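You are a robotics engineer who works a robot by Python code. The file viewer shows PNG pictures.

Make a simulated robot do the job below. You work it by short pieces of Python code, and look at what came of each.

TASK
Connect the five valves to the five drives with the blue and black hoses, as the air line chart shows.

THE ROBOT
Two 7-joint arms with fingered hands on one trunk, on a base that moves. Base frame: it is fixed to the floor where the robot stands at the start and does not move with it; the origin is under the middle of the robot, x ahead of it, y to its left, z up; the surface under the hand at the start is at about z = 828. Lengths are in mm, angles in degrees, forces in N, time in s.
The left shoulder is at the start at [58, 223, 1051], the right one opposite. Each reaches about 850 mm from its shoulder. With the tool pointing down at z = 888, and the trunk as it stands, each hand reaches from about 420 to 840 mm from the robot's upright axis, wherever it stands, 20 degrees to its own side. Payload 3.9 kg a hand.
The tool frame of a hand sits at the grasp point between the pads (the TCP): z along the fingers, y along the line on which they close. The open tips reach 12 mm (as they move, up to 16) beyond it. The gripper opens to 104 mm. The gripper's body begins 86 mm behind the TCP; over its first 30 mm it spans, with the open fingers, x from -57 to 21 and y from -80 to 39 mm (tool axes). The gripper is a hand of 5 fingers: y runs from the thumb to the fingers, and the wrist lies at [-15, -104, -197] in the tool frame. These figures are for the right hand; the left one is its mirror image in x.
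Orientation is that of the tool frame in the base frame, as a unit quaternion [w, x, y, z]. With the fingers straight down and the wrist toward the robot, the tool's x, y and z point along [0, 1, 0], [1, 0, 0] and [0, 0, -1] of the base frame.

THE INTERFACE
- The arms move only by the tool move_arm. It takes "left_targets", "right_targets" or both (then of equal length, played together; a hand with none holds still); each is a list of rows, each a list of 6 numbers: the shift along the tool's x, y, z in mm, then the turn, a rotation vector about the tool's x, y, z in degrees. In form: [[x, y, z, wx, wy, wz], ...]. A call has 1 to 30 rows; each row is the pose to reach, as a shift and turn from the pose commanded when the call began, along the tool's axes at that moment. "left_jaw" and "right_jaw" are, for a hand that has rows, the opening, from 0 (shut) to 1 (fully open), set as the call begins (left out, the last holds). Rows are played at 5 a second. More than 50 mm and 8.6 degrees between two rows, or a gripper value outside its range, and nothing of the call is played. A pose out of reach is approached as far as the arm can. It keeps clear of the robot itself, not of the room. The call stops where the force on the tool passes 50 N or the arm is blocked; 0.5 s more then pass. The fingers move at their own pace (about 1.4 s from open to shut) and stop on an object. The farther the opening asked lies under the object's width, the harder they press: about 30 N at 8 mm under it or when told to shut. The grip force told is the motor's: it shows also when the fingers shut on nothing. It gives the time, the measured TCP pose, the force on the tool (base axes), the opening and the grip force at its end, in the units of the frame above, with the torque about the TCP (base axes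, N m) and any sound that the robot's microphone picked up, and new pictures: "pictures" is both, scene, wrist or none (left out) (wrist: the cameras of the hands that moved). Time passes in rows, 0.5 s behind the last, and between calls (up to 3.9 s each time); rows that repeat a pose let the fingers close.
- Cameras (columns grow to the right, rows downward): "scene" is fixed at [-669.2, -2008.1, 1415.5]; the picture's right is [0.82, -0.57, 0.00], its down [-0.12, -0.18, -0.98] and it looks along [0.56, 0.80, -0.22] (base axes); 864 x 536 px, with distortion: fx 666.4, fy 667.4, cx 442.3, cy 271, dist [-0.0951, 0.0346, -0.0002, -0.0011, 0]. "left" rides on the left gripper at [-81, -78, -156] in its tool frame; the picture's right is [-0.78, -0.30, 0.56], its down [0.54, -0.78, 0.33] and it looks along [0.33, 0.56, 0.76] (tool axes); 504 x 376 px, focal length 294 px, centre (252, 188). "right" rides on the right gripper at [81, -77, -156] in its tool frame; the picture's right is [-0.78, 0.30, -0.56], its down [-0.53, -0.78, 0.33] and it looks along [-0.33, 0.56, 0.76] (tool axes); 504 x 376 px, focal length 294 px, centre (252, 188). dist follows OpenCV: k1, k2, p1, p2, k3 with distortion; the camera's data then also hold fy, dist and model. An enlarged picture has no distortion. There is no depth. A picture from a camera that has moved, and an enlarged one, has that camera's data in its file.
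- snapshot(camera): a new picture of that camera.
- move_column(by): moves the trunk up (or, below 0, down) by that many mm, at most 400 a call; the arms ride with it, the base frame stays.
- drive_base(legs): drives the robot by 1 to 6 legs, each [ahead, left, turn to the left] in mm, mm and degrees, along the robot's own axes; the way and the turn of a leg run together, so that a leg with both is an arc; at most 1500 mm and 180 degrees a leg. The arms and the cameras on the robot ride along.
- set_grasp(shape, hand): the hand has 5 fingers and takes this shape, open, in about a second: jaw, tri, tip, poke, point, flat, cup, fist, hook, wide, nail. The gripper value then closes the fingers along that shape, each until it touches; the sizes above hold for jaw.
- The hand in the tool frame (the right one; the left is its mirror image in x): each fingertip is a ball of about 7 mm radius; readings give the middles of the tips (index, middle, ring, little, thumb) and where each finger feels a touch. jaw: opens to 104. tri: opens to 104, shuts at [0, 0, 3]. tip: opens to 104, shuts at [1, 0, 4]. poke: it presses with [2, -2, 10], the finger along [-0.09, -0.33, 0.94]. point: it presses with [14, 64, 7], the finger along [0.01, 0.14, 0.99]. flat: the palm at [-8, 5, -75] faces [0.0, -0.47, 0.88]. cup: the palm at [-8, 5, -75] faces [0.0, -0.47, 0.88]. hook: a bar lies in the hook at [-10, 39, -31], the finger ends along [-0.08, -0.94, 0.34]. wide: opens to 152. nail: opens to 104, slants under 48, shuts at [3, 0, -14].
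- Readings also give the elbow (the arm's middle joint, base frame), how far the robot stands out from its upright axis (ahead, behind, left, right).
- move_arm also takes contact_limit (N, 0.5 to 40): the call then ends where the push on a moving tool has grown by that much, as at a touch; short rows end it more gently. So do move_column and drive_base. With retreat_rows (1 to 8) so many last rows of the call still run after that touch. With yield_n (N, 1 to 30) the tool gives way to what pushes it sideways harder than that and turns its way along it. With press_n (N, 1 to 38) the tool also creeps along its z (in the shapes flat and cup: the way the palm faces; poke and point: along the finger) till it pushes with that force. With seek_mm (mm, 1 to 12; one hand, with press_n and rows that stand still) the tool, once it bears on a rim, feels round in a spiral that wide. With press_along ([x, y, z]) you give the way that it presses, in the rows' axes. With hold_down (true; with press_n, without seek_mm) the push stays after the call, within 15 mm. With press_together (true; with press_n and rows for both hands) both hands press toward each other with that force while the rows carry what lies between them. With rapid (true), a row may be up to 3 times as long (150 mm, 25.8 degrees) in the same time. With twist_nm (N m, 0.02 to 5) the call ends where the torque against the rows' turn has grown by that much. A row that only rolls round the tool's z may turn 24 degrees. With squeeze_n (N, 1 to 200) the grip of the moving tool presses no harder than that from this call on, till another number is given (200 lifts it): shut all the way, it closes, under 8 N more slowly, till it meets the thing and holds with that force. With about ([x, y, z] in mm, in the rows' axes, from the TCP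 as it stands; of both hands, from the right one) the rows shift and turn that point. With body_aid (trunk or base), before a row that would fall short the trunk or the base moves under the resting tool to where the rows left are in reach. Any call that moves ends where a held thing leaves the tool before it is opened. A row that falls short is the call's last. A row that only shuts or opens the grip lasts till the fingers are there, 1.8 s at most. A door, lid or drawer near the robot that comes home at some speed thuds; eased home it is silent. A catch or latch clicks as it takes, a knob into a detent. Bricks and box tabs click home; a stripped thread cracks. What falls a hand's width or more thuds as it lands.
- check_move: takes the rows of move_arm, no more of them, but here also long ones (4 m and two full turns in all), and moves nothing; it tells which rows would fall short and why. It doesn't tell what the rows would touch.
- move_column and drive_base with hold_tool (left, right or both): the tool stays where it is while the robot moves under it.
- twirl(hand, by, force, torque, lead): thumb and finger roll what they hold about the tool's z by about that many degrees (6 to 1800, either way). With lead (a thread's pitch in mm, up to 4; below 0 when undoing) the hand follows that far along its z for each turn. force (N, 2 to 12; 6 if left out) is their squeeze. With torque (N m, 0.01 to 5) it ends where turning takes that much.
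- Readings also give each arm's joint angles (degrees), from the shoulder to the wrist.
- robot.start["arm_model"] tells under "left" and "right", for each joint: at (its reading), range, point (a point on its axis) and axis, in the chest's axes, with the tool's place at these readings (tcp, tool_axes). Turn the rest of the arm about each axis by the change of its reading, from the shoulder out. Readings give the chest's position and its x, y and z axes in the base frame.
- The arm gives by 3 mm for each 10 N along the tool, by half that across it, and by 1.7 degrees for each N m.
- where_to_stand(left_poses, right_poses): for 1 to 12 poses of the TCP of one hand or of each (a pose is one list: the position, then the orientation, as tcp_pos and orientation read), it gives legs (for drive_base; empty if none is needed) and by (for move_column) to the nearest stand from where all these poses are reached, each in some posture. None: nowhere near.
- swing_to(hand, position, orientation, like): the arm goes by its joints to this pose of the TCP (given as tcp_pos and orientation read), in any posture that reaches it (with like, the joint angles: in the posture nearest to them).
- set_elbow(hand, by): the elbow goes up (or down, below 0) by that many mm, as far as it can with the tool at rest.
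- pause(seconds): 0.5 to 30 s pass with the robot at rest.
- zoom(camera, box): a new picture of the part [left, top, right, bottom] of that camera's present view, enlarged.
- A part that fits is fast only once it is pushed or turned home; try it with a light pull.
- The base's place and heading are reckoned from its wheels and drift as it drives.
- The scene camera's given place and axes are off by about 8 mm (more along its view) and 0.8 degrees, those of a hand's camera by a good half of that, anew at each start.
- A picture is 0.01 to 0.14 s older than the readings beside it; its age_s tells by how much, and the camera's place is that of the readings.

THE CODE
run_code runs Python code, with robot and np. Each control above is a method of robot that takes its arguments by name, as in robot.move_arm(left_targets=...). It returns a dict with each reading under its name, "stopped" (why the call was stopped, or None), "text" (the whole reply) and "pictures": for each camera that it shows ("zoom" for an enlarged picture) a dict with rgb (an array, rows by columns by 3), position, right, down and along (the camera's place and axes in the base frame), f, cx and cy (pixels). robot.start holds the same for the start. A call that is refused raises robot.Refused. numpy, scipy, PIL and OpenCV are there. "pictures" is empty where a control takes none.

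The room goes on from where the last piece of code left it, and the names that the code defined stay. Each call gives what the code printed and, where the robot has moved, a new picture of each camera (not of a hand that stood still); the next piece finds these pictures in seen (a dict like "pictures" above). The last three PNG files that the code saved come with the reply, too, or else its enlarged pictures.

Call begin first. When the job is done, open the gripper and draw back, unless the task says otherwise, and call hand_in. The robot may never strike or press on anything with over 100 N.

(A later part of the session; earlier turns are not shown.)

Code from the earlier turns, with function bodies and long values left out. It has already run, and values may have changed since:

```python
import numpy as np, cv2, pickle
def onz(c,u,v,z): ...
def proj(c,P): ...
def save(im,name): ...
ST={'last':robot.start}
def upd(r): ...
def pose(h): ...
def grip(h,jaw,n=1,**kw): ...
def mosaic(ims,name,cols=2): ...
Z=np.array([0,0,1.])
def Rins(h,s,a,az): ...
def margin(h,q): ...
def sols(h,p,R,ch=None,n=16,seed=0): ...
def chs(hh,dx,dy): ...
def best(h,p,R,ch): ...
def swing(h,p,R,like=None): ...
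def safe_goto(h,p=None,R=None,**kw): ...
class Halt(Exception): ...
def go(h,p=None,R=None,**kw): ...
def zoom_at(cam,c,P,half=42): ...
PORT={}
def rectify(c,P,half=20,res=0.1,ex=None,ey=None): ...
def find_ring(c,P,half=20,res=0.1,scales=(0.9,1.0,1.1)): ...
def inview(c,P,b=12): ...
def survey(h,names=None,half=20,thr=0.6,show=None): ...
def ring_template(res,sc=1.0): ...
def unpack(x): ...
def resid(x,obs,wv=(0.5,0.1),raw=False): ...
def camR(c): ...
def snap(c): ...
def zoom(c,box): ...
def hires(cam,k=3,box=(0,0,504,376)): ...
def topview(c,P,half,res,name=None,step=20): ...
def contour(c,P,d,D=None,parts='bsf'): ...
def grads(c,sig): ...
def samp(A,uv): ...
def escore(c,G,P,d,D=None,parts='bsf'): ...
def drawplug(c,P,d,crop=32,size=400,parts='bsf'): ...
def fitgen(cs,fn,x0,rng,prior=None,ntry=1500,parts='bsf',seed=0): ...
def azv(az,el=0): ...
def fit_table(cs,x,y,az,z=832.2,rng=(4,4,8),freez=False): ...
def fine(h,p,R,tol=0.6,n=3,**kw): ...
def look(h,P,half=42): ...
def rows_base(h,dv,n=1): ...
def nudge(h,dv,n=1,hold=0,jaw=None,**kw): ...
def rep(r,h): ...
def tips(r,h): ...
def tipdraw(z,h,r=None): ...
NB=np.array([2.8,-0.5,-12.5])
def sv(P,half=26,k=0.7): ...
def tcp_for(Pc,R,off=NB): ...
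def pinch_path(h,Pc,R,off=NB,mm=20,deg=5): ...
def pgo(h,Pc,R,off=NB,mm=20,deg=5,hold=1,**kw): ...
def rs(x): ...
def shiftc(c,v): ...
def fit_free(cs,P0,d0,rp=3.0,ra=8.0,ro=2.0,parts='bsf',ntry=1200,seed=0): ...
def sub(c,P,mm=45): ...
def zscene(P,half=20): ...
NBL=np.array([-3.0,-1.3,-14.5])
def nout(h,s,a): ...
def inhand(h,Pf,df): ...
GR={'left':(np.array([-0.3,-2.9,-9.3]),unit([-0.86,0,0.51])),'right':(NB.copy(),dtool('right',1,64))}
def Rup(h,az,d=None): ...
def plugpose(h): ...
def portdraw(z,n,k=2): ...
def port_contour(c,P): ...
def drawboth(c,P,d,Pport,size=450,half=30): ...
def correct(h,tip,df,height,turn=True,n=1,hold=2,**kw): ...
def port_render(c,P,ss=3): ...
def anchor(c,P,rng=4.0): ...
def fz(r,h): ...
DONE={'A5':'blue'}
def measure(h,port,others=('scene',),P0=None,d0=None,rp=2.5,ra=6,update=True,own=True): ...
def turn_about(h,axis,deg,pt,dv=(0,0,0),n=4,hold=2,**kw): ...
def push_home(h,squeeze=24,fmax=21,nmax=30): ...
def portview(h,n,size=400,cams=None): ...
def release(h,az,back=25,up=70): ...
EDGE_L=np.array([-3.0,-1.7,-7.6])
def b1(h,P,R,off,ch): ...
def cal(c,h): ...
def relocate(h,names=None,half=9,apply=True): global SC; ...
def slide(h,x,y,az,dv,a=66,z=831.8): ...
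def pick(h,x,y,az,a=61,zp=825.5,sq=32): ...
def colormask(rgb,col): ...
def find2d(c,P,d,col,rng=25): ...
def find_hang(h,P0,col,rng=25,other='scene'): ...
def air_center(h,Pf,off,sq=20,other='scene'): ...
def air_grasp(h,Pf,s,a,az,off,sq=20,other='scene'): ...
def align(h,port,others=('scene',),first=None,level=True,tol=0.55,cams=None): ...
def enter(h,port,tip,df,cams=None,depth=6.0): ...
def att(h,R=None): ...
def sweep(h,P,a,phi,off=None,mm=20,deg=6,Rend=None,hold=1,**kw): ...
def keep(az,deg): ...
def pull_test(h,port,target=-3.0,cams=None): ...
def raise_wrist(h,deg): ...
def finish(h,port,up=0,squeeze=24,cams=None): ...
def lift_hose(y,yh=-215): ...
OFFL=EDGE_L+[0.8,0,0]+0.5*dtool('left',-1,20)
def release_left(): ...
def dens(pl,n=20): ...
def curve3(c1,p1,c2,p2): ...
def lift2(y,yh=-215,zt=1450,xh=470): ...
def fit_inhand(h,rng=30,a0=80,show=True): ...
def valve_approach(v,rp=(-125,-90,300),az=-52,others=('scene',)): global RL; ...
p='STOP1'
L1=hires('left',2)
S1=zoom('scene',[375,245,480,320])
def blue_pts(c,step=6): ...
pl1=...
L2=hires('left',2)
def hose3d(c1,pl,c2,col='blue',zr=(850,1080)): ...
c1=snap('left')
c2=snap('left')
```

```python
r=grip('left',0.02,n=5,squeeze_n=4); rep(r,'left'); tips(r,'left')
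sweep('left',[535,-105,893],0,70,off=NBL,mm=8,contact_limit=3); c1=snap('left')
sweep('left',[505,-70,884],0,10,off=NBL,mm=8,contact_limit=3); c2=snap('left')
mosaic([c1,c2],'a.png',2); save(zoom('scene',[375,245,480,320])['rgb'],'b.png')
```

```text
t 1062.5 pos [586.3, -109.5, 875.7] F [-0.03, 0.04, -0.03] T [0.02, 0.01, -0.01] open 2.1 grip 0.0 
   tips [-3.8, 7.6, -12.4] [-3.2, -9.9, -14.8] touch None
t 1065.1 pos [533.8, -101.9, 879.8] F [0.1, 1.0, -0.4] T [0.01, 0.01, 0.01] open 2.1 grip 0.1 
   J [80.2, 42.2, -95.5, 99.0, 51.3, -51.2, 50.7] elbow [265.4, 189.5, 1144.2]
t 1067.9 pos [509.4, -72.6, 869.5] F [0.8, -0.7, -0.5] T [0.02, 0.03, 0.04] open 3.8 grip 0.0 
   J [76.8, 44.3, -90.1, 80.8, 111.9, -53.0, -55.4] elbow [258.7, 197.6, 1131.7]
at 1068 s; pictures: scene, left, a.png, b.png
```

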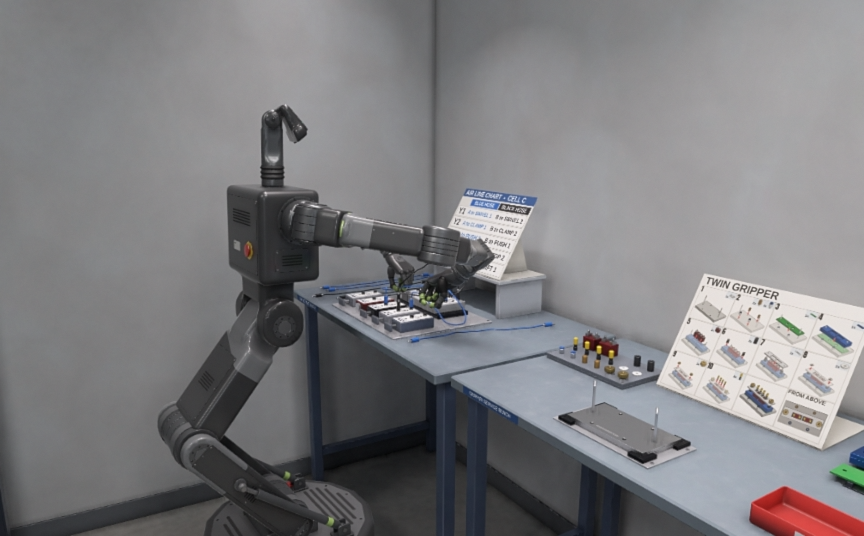

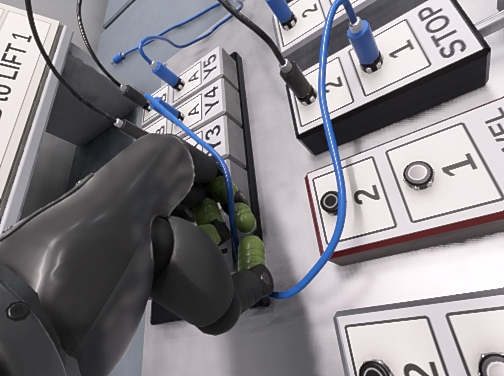

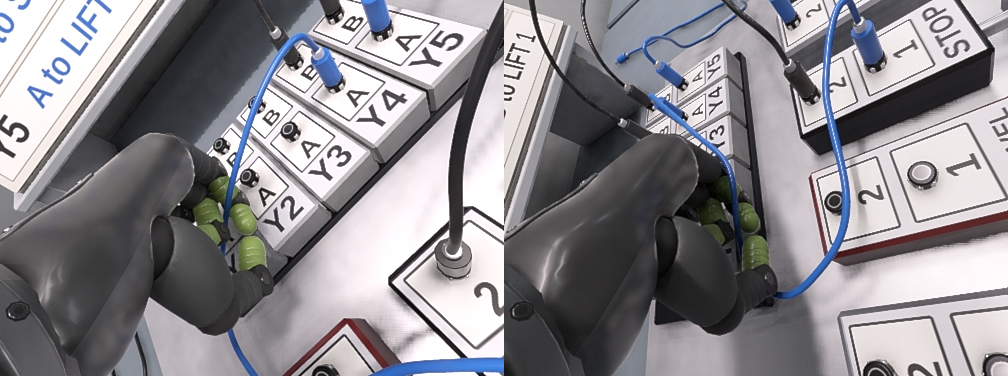

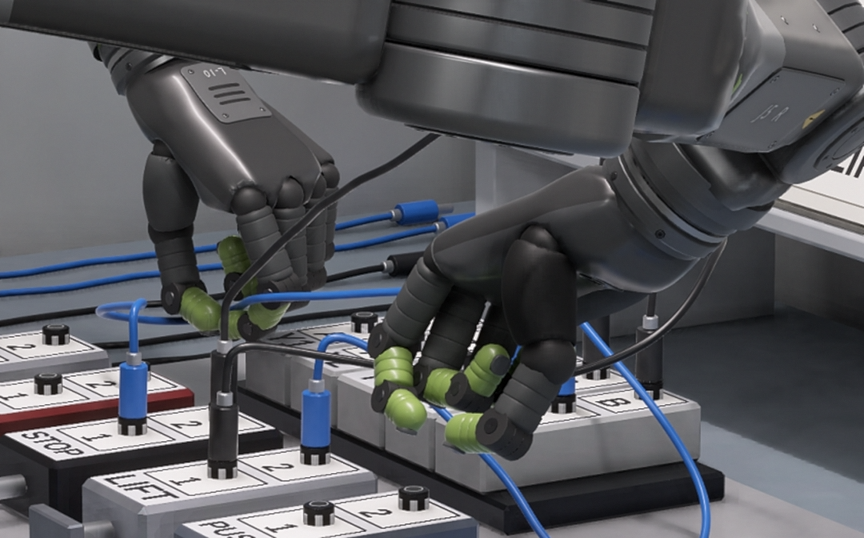

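```python
sweep('left',[505,-80,884],0,60,off=NBL,mm=8,contact_limit=3)
sweep('left',[502,-80,872],0,60,off=NBL,mm=6,contact_limit=3); upd(robot.pause(seconds=2))
sweep('left',[505,-80,895],0,50,off=NBL,mm=6,contact_limit=3)
r=grip('left',0.85,n=6,squeeze_n=200); rep(r,'left'); c1=snap('left')
r=nudge('left',[0,0,90],n=9,hold=1,contact_limit=2.5); rep(r,'left'); c2=snap('left')
mosaic([c1,c2],'a.png',2); save(zoom('scene',[375,245,480,320])['rgb'],'b.png')
```

```text
t 1070.3 pos [507.8, -75.9, 868.7] F [0.9, -0.3, 0.1] T [-0.02, -0.04, 0.0] open 2.7 grip 0.1 
   J [81.0, 49.0, -99.2, 102.8, 56.6, -42.9, 37.8] elbow [242.6, 218.0, 1148.2]
t 1071.6 pos [506.2, -78.1, 861.2] F [0.0, 0.3, 0.7] T [-0.01, -0.01, 0.0] open 3.6 grip 0.0 ["stopped in row 3 (left hand): the force on the tool changed by as much as was asked; the commanded pose now lies on the row's line, as far along as the tool got"]
Traceback (most recent call last):
  File "code139", line 2, in <module>
    sweep('left',[502,-80,872],0,60,off=NBL,mm=6,contact_limit=3); upd(robot.pause(seconds=2))
    ~~~~~^^^^^^^^^^^^^^^^^^^^^^^^^^^^^^^^^^^^^^^^^^^^^^^^^^^^^^^^
Halt: stopped in row 3 (left hand): the force on the tool changed by as much as was asked; the commanded pose now lies on the row's line, as far along as the tool got
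at 1072 s; pictures: scene, left
```

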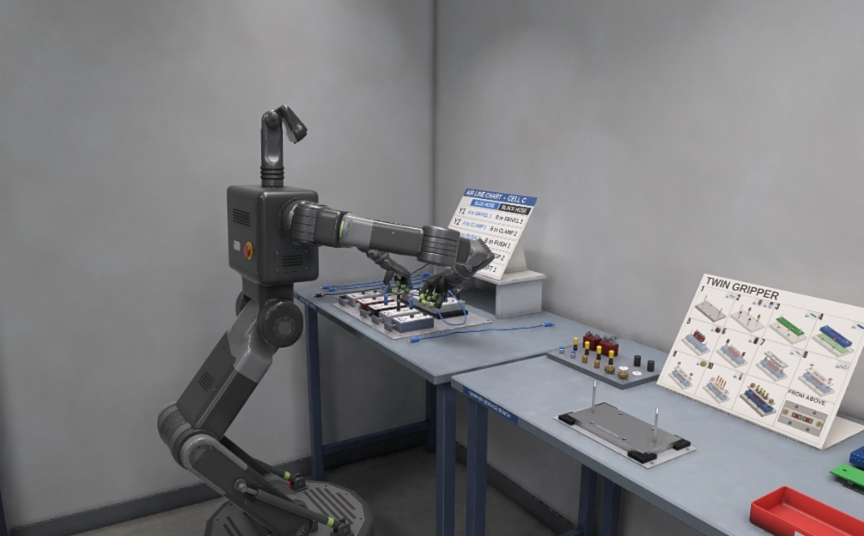

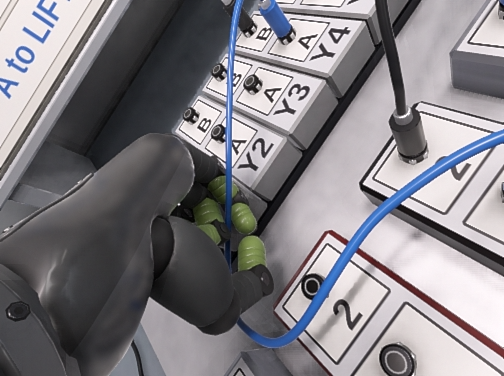

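```python
sweep('left',[508,-80,900],0,55,off=NBL,mm=8,contact_limit=4)
r=grip('left',0.85,n=6,squeeze_n=200); rep(r,'left'); c1=snap('left')
r=nudge('left',[0,0,90],n=9,hold=1,contact_limit=2.5); rep(r,'left'); c2=snap('left')
mosaic([c1,c2],'a.png',2); save(zoom('scene',[375,245,480,320])['rgb'],'b.png')
```

```text
t 1073.0 pos [509.5, -78.0, 884.9] F [0.5, -0.8, 0.7] T [0.01, 0.05, 0.01] open 2.3 grip 0.1 
   J [84.4, 49.2, -100.4, 101.8, 64.9, -41.4, 28.3] elbow [243.6, 217.6, 1161.4]
t 1075.4 pos [509.4, -78.0, 884.8] F [0.09, -0.22, -0.14] T [0.02, 0.02, -0.02] open 87.7 grip 0.0 
t 1079.4 pos [509.0, -77.2, 975.6] F [-0.4, -0.8, 0.8] T [0.0, -0.04, -0.02] open 87.7 grip 0.1
at 1079 s; pictures: scene, left, a.png, b.png
```

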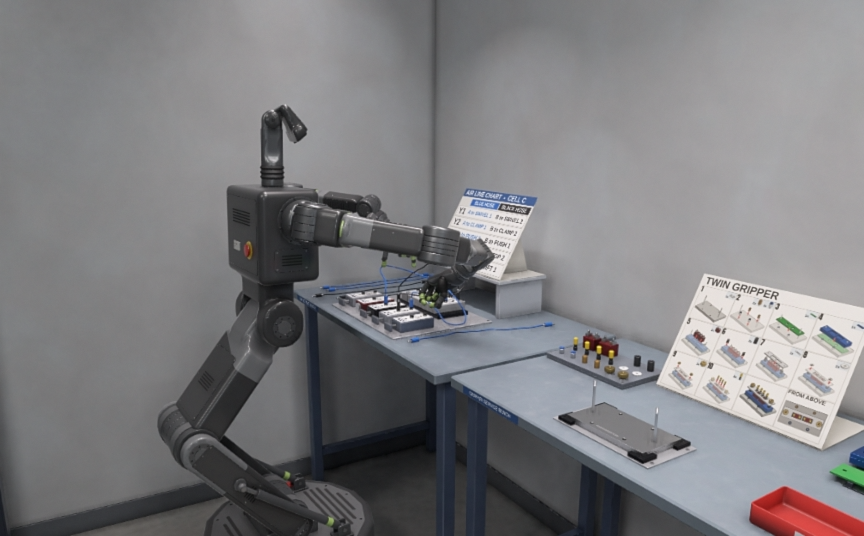

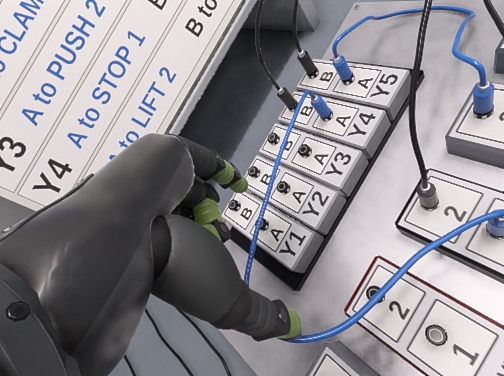

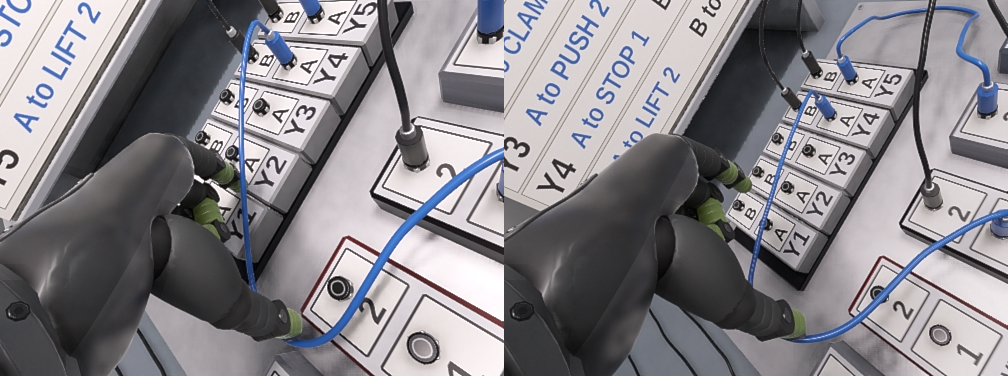

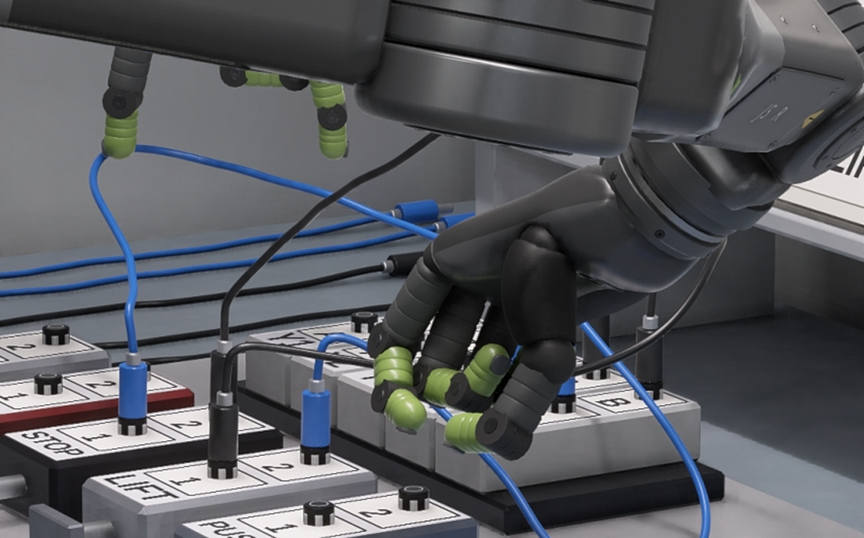

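```python
r=nudge('left',[8,-22,8],n=3,hold=2,contact_limit=2.5); rep(r,'left')
r=nudge('left',[0,0,50],n=4,hold=2,contact_limit=2.5); rep(r,'left')
save(zoom('scene',[375,245,480,320])['rgb'],'b.png')
```

```text
t 1081.0 pos [516.7, -99.2, 983.5] F [0.45, -0.15, -0.58] T [-0.02, 0.01, 0.03] open 87.7 grip 0.1 
t 1083.5 pos [516.1, -100.9, 1035.2] F [-0.1, -0.33, 0.68] T [0.0, -0.02, 0.02] open 87.8 grip 0.1
at 1084 s; pictures: scene, left, b.png
```

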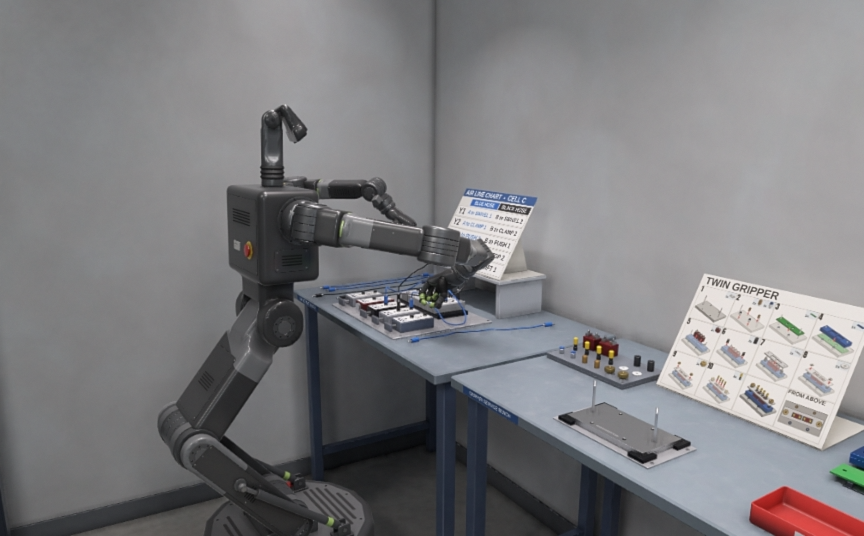

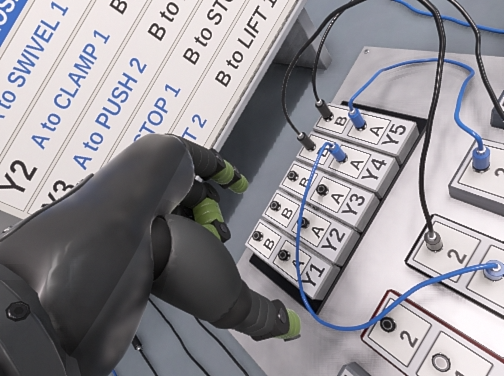

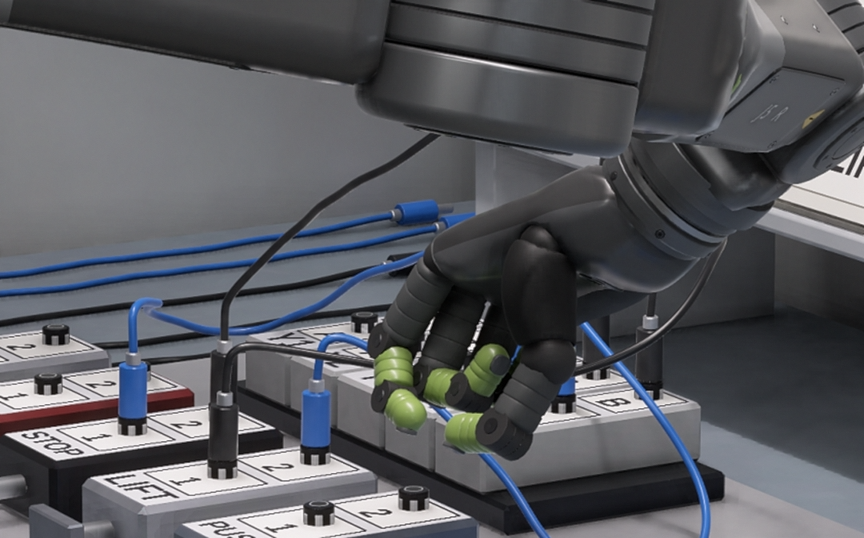

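```python
sweep('left',[470,-60,1100],-20,118,off=EDGE_L,jaw=0.3,squeeze_n=200)
def meas_plug(h,x,y,az,rng=(5,5,8)):
    z=look(h,np.array([x,y,825.5]),46); fn=lambda t:(np.array([t[0],t[1],825.5]),azv(t[2])); t0=np.array([x,y,az],float)
    t,s=fitgen([z],fn,t0,rng,prior=lambda t:0.01*np.sum(((t-t0)/rng)**2),ntry=900); print('  plug',t,round(s,2)); return t,drawplug(z,*fn(t))
t,im=meas_plug('right',338,-438.5,181); save(im,'a.png')
H=hires('right',2); topview(H,np.array([360,-420,825.]),(90,90),0.3,'b.png',20)
```

```text
t 1086.8 pos [472.0, -58.6, 1091.7] F [0.1, -0.1, 0.9] T [0.01, 0.0, -0.02] open 30.9 grip 0.1 
   J [101.7, 54.7, -86.4, 124.0, 61.6, -84.5, 104.6] elbow [219.2, 241.6, 1229.8]
  plug [ 337.23 -440.23  181.89] 0.43
at 1087 s; pictures: scene, left, a.png, b.png
```

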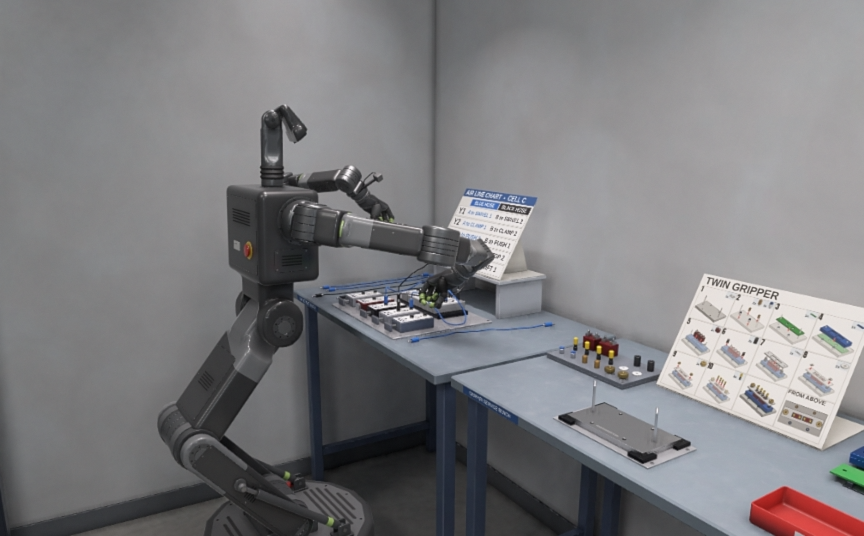

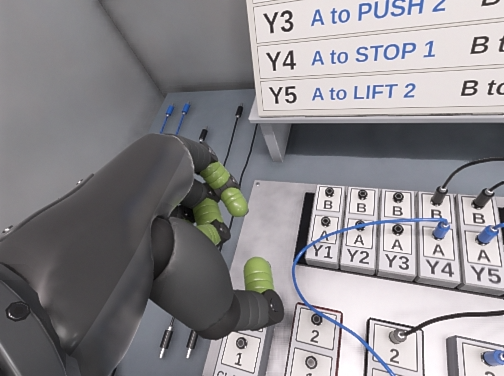

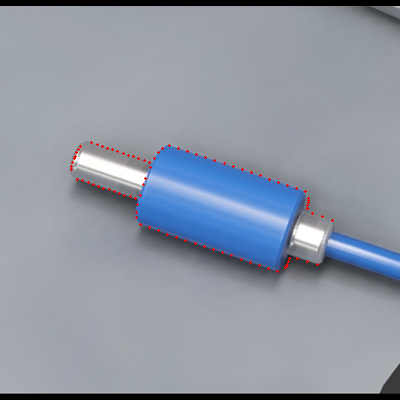

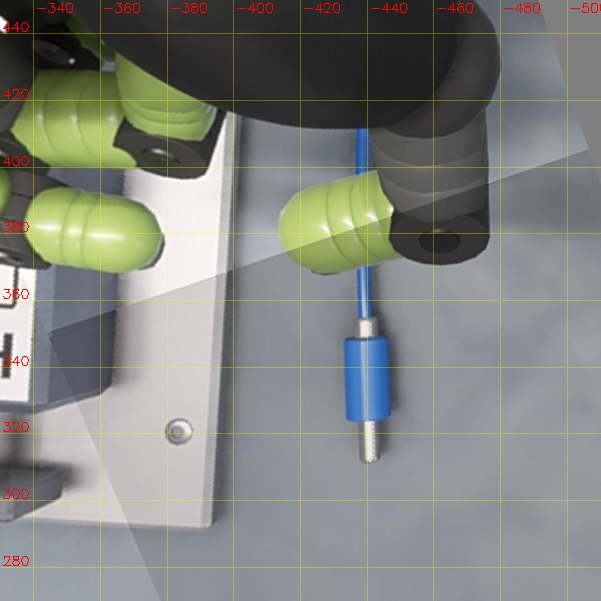

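```python
upd(robot.set_grasp(shape='tip',hand='right'))
slide('right',t[0],t[1],t[2],[0,-22,0])
sweep('right',[380,-460,900],-29,1,off=NB)
t,im=meas_plug('right',t[0],t[1]-20,t[2],rng=(8,12,20)); save(im,'a.png')
```

```text
t 1089.4 pos [337.9, -439.9, 861.8] F [0.15, 0.13, -0.07] T [0.04, -0.01, 0.02] open 24.8 grip 0.0 
   J [74.8, 55.5, -95.3, 95.8, 123.9, -68.7, -57.0] elbow [213.2, -722.2, 1137.5]
t 1091.5 pos [339.8, -438.2, 835.2] F [-0.5, -0.3, -0.6] T [-0.01, -0.01, -0.03] open 24.5 grip 0.0 
t 1093.7 pos [339.6, -466.5, 835.9] F [-0.7, 0.3, 0.5] T [0.06, -0.01, -0.01] open 24.5 grip 0.0 
t 1096.4 pos [378.4, -457.8, 888.2] F [0.2, 0.4, 0.1] T [0.02, 0.0, -0.02] open 24.5 grip 0.0 
   J [78.3, 50.9, -95.1, 83.0, 130.1, -78.9, -59.3] elbow [232.9, -703.3, 1144.7]
  plug [ 338.7  -458.71  190.46] 0.45
at 1096 s; pictures: scene, right, a.png
```

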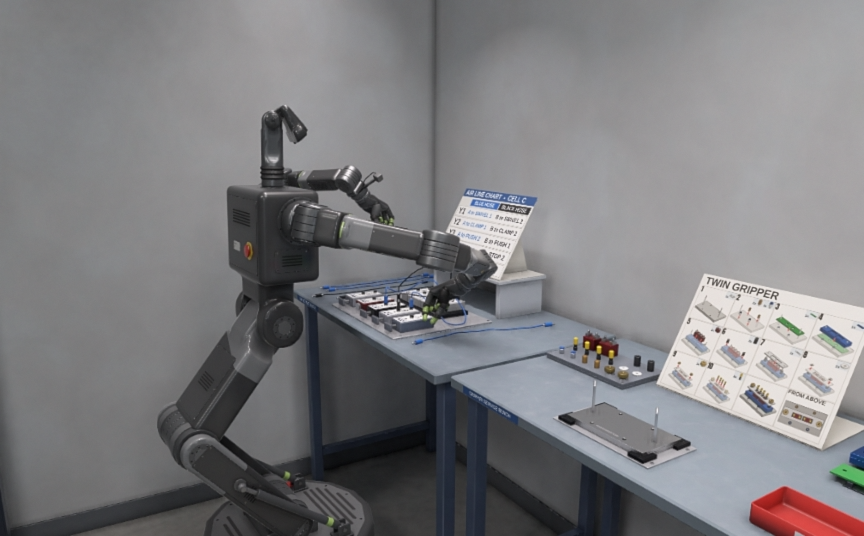

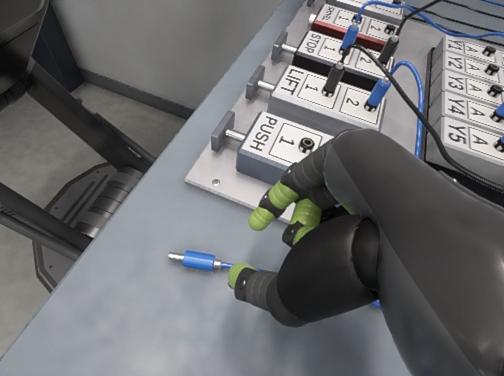

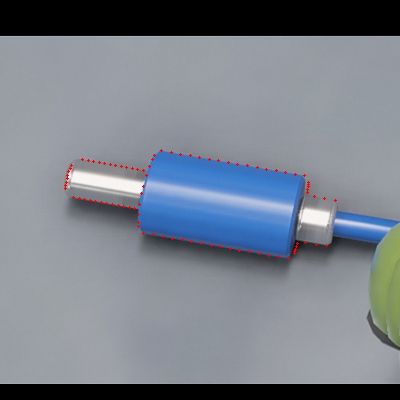

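```python
pick('right',*t)
```

```text
t 1098.8 pos [377.8, -450.8, 860.8] F [0.03, 0.09, -0.31] T [0.02, 0.0, -0.01] open 29.2 grip 1.1 
   J [75.9, 44.7, -95.5, 77.2, 128.0, -83.7, -67.0] elbow [255.1, -676.5, 1123.6]
  plug [ 338.62 -460.01  190.52] 0.46
t 1104.5 pos [337.0, -458.3, 816.0] F [0.0, 0.4, 0.1] T [0.01, -0.01, -0.03] open 24.3 grip 0.0 ["stopped in row 14 (right hand): the force on the tool changed by as much as was asked; the commanded pose now lies on the row's line, as far along as the tool got"]
   tips [2.2, 18.2, -13.9] [2.0, -19.7, -15.1] touch [None, None, None, None, [-1.9, -22.7, -7.7]]
  height over plan 2.8
t 1107.7 pos [335.7, -457.9, 814.5] F [0.25, 0.1, 3.44] T [0.0, 0.02, -0.03] open 7.2 grip 4.7 
   tips [5.0, 8.1, -14.6] [3.7, -12.6, -15.4] touch [[2.2, 6.1, -13.2], None, None, None, [2.6, -7.9, -14.6]]
t 1111.1 pos [335.4, -457.8, 829.2] F [0.08, -0.2, -0.08] T [-0.01, -0.01, -0.01] open 5.2 grip 13.5 
   tips [8.5, 8.3, -13.4] [2.1, -13.4, -13.5] touch [[8.7, 3.0, -9.8], None, None, None, [6.1, -7.5, -9.6]]
at 1111 s; pictures: scene, right, a.png
```

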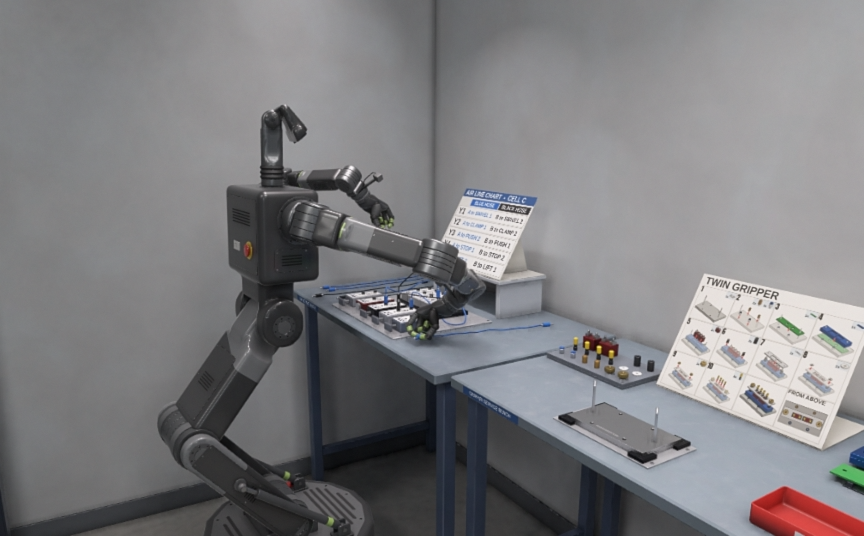

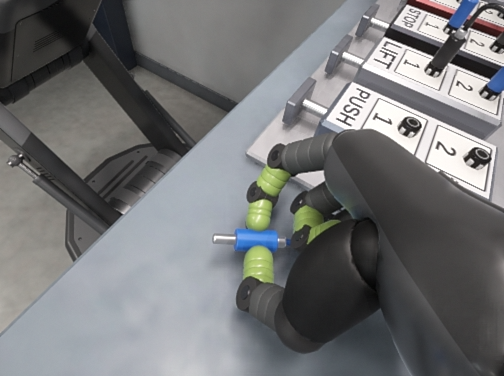

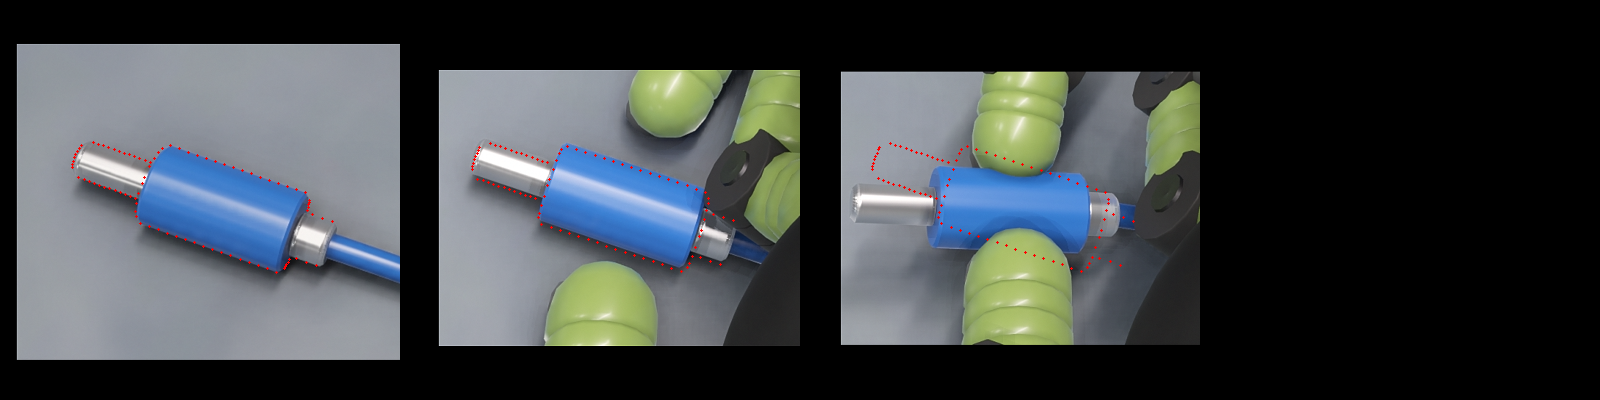

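```python
ims=[]
for f in (5,12):
    r=grip('right',0,n=6,squeeze_n=f); rep(r,'right'); tips(r,'right')
    t_,im=fit_inhand('right',a0=61); ims.append(im)
mosaic(ims,'a.png',2)
```

```text
t 1112.5 pos [335.4, -457.8, 829.1] F [-0.08, -0.1, -0.37] T [0.03, 0.0, -0.03] open 5.9 grip 3.1 
   tips [4.2, 8.7, -13.2] [4.0, -13.6, -14.6] touch [[3.9, 3.7, -13.0], None, None, None, [2.8, -7.6, -13.3]]
  inhand [  5.02  -3.47 -10.45  49.12   2.92] 0.21
t 1113.9 pos [335.4, -457.8, 829.1] F [-0.32, 0.11, -0.44] T [-0.01, -0.01, 0.05] open 5.5 grip 5.5 
   tips [4.2, 8.7, -13.2] [4.0, -13.6, -14.6] touch [[3.7, 4.3, -13.8], None, None, None, [3.2, -7.5, -13.8]]
  inhand [  4.78  -3.33 -10.03  62.76  -3.64] 0.21
at 1114 s; pictures: scene, a.png
```

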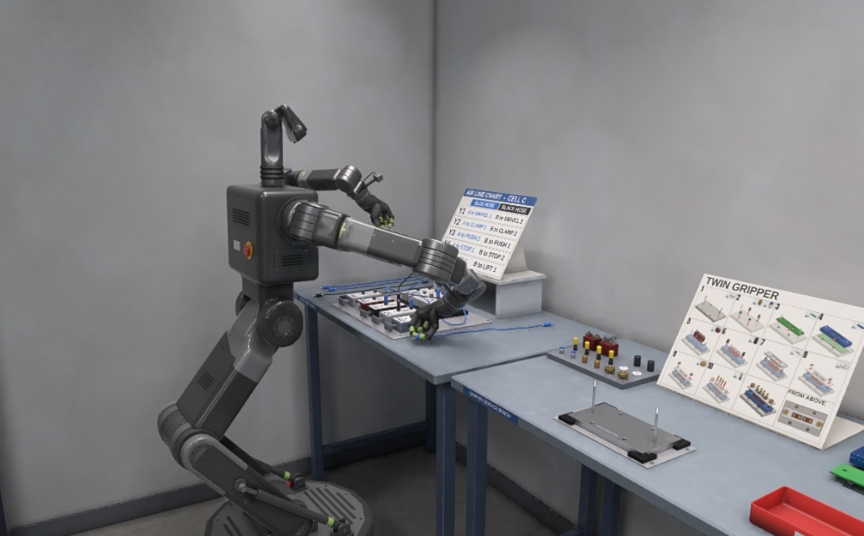

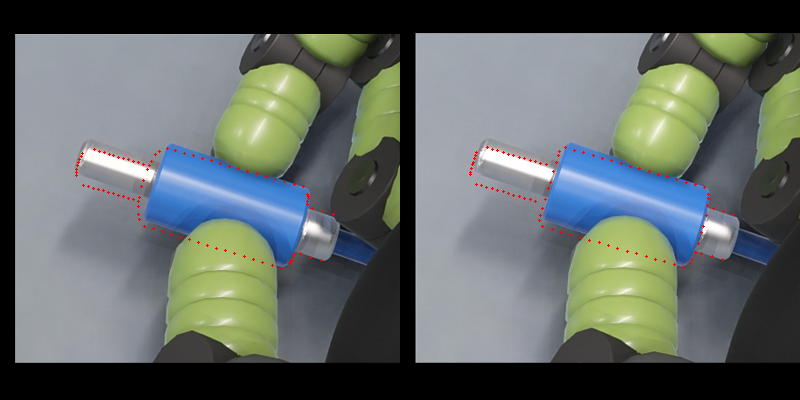

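```python
ims=[]
for f in (18,24):
    r=grip('right',0,n=6,squeeze_n=f); rep(r,'right'); tips(r,'right')
    t_,im=fit_inhand('right',a0=61); ims.append(im)
mosaic(ims,'a.png',2)
```

```text
t 1115.2 pos [335.4, -457.8, 829.1] F [-0.05, -0.37, -0.1] T [0.02, -0.01, 0.03] open 5.9 grip 8.1 
   tips [4.2, 8.7, -13.2] [2.6, -12.6, -15.0] touch [[4.0, 4.2, -11.5], None, None, None, [3.5, -7.9, -13.0]]
  inhand [  4.62  -3.22 -10.04  63.85  -4.22] 0.21
t 1116.5 pos [335.4, -457.8, 829.1] F [-0.19, 0.02, -0.21] T [-0.02, 0.0, 0.01] open 5.4 grip 10.8 
   tips [3.5, 9.5, -12.9] [2.6, -12.6, -15.0] touch [[5.0, 4.1, -11.4], None, None, None, [3.1, -8.4, -14.0]]
  inhand [  4.07  -2.49 -10.61  65.21  -1.73] 0.26
at 1117 s; pictures: scene, a.png
```

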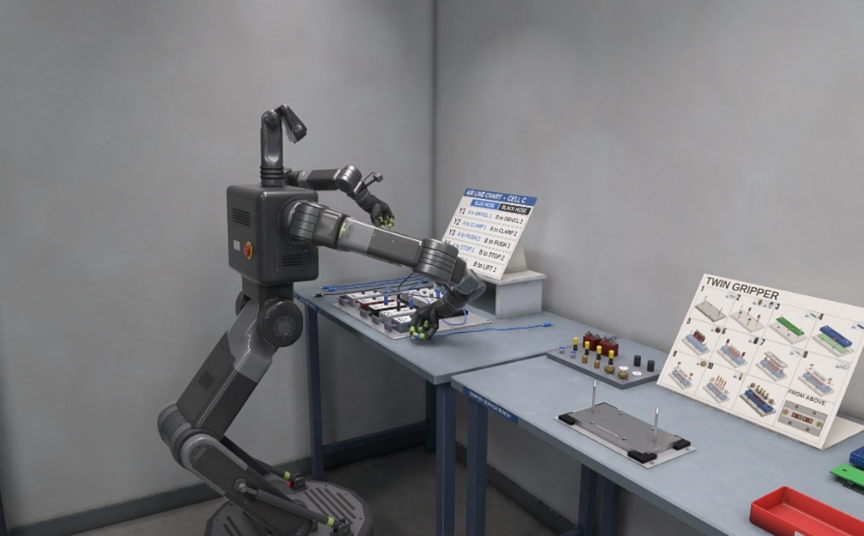

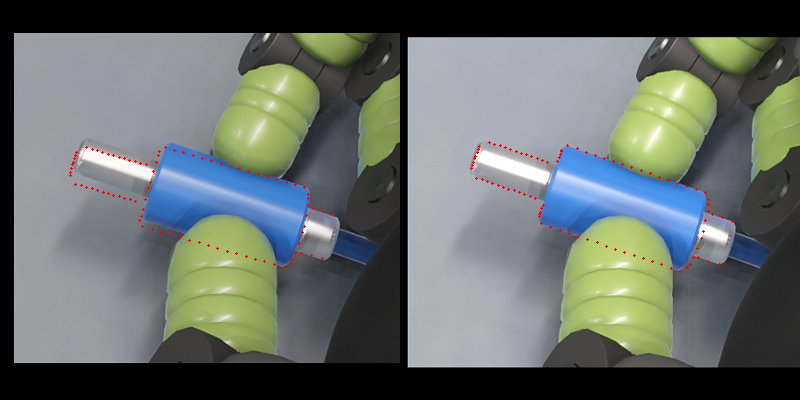

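```python
r=grip('right',0,n=5,squeeze_n=28); rep(r,'right'); tips(r,'right')
lift2(-462); tips(ST['last'],'right')
t_,im=fit_inhand('right',a0=70)
sweep('left',[475,-100,1090],-20,118,off=EDGE_L)
Pf,df,ims,scs,e=find_hang('left',np.array([511,-203,1070.]),'blue'); mosaic(ims+[im],'a.png',3)
```

```text
t 1117.6 pos [335.4, -457.8, 829.2] F [-0.07, -0.11, 0.01] T [-0.01, -0.04, -0.01] open 5.7 grip 12.2 
   tips [4.3, 8.3, -12.7] [2.6, -12.6, -15.0] touch [[3.7, 5.1, -11.6], None, None, None, [2.3, -7.9, -14.1]]
t 1119.4 pos [368.7, -461.2, 916.5] F [0.6, -0.4, 0.4] T [0.01, 0.02, -0.02] open 5.7 grip 12.4 
   J [80.9, 58.8, -90.8, 99.7, 121.0, -74.0, -69.0] elbow [200.2, -732.4, 1156.9]
t 1122.6 pos [478.9, -455.0, 1026.7] F [-0.3, 0.4, -0.9] T [0.0, -0.02, 0.0] open 5.2 grip 13.2 
   J [77.6, 70.8, -76.4, 109.2, 119.8, -45.3, -101.8] elbow [141.4, -764.7, 1168.9]
t 1125.7 pos [541.2, -454.4, 1212.4] F [-0.4, 1.3, -0.9] T [0.01, 0.02, 0.0] open 4.2 grip 14.4 
   J [92.4, 60.8, -65.9, 93.7, 122.3, -59.4, -98.0] elbow [192.7, -738.9, 1211.3]
t 1130.5 pos [488.4, -396.6, 1440.1] F [-0.2, -0.4, 0.4] T [0.0, 0.02, 0.02] open 4.4 grip 11.9 
   J [118.6, 46.3, -61.7, 82.1, 119.8, -72.0, -79.1] elbow [222.3, -685.9, 1314.6]
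t 1135.4 pos [480.2, -209.3, 1449.8] F [0.5, -0.3, 0.0] T [-0.03, 0.01, 0.0] open 3.9 grip 12.8 
   J [124.3, 25.5, -68.9, 81.4, 108.3, -59.6, -61.0] elbow [268.5, -586.0, 1372.1]
   tips [4.8, 7.6, -13.0] [3.2, -12.5, -15.3] touch [[1.3, 4.1, -8.7], None, None, None, [4.9, -7.6, -10.7]]
  inhand [ 2.65 -3.87 -9.48 85.32 -1.04] 0.19
t 1141.6 pos [474.5, -101.3, 1082.7] F [-0.3, 0.2, 0.2] T [-0.01, 0.0, 0.0] open 31.0 grip 0.1 
   J [103.7, 46.9, -91.9, 122.6, 60.4, -84.0, 112.2] elbow [248.8, 211.4, 1250.5]
  coarse [ 517.34 -199.2  1066.04] [0.7 0.7] 0.38 0.57
  fine [ 517.36 -199.95 1066.21] [-0.04 -0.   -1.  ] -1.28 [0.41, 0.35]
at 1142 s; pictures: scene, right, left, a.png
```

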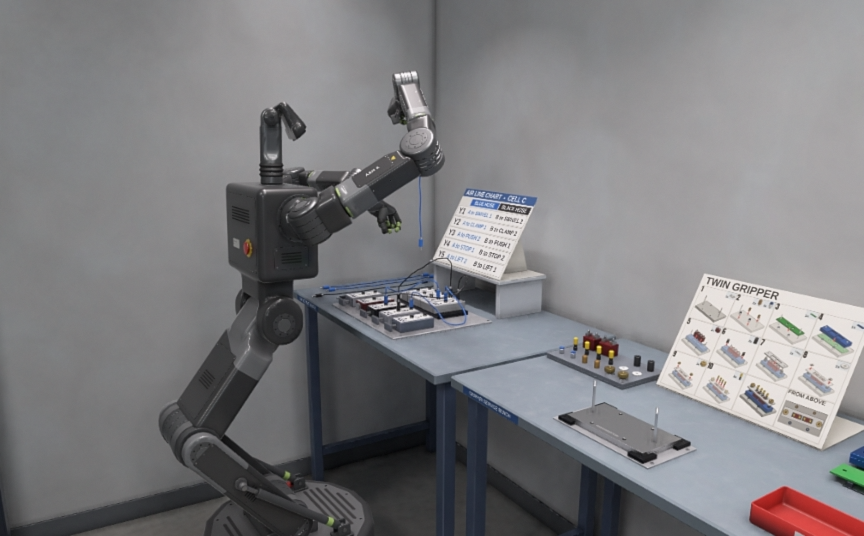

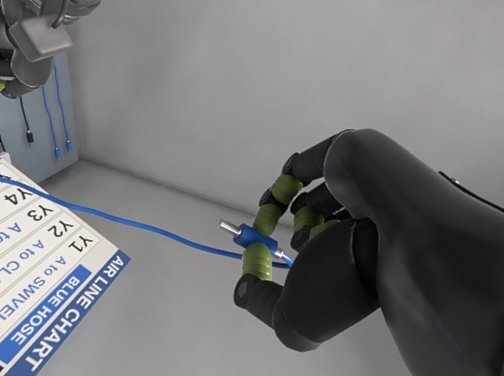

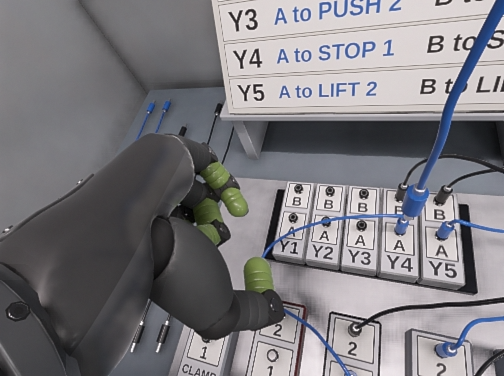

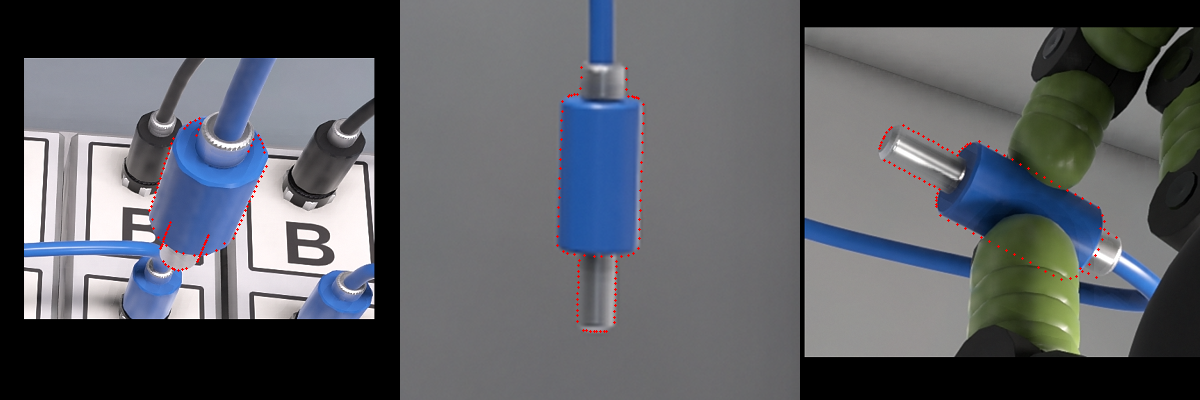

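```python
def air2(Pf,col,off=OFFL,az=-57,sq=20,other='scene',h='left'):
    R=Rins(h,-1,20,az); e=azv(az)
    pgo(h,Pf-45*e+[0,0,3],R,off=off,jaw=0.31,squeeze_n=200)
    Pf,df,ims,scs,_=find_hang(h,Pf,col,rng=16,other=other)
    pgo(h,Pf,R,off=off,mm=6,hold=3); upd(robot.pause(seconds=1.5))
    for i in range(6):
        P1,df,ims,scs,_=find_hang(h,Pf,col,rng=14,other=other); upd(robot.pause(seconds=0.6))
        P2,df,ims,scs,_=find_hang(h,P1,col,rng=8,other=other); Pf=(P1+P2)/2
        if min(scs)<0.25: mosaic(ims,'a.png'); raise Halt('poor fit')
        if np.linalg.norm(P1-P2)>1.2: upd(robot.pause(seconds=3)); continue
        p,R=pose(h); dv=Pf-(p+R@off); print('  dv',dv)
        if abs(dv@azv(att(h)[1]))<1.1 and np.linalg.norm(dv)<2.3: break
        if np.linalg.norm(dv)>20: mosaic(ims,'a.png'); raise Halt('far off')
        r=nudge(h,dv*(0.7 if np.linalg.norm(dv)<5 else 0.9),n=3,hold=3); upd(robot.pause(seconds=1))
    else: mosaic(ims,'a.png'); raise Halt('no settle')
    tiles=list(ims); r=grip(h,0.18,n=2)
    for f in (5,12,sq):
        r=grip(h,0,n=6,squeeze_n=f)
        if r[h+'_opening']<2 or r['stopped']: break
    rep(r,h); tips(r,h)
    z1=look(h,Pf); z2=zscene(Pf) if other=='scene' else look(other,Pf)
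    P,d,o,scs,ims=fit_free([z1,z2],Pf,-Z,rp=4,ra=8); print('  ',P,d,round(o,2),scs)
    GR[h]=inhand(h,P,d); mosaic(tiles+ims,'a.png',4)
    if r[h+'_opening']<2: raise Halt('missed')
air2(Pf,'blue')
```

```text
t 1143.1 pos [493.7, -162.1, 1062.3] F [-0.4, 0.4, 0.0] T [0.01, -0.02, -0.02] open 32.7 grip 0.1 
   J [103.0, 33.1, -94.9, 115.4, 58.0, -87.9, 123.0] elbow [298.3, 147.6, 1255.4]
  coarse [ 516.21 -199.22 1066.29] [0.9 0.9] 0.46 0.57
  fine [ 515.97 -199.73 1066.37] [-0.05 -0.   -1.  ] -0.83 [0.44, 0.34]
t 1145.5 pos [519.5, -198.5, 1059.5] F [-0.59, 0.01, 0.2] T [0.03, 0.03, 0.0] open 32.7 grip 0.1 
   J [101.6, 25.7, -94.4, 106.8, 57.5, -87.7, 122.3] elbow [316.5, 105.8, 1249.1]
  coarse [ 518.02 -196.9  1065.5 ] [1.6 1.6] 0.42 0.49
  fine [ 519.4  -197.04 1065.27] [-0.02  0.03 -1.  ] -2.73 [0.4, 0.37]
  coarse [ 518.27 -196.75 1065.63] [1.5 1.5] 0.43 0.49
  fine [ 519.42 -197.1  1065.26] [-0.02  0.03 -1.  ] -2.78 [0.4, 0.37]
  dv [ 1.6   1.83 -1.54]
  coarse [ 517.29 -197.9  1065.84] [1.3 1.3] 0.42 0.49
  fine [ 518.63 -197.62 1065.41] [-0.02  0.02 -1.  ] -2.37 [0.43, 0.36]
  coarse [ 517.51 -197.33 1065.76] [1.5 1.5] 0.42 0.48
  fine [ 518.52 -197.62 1065.4 ] [-0.02  0.02 -1.  ] -2.29 [0.43, 0.36]
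  dv [-0.54 -0.93  1.1 ]
t 1156.3 pos [520.8, -196.2, 1056.9] F [0.05, 0.18, 0.06] T [0.0, 0.01, 0.02] open 4.9 grip 19.7 
   tips [-3.8, 8.6, -13.0] [-3.5, -13.0, -15.2] touch [[-3.9, 4.8, -8.0], None, None, None, [-3.9, -7.2, -8.5]]
   [ 519.46 -199.4  1065.62] [-0.07  0.05 -1.  ] -2.14 [0.33, 0.32]
   in tool [-4.79 -2.9  -7.53] [ 0.41 -0.03  0.91] a=24.3
at 1156 s; pictures: scene, left, a.png
```

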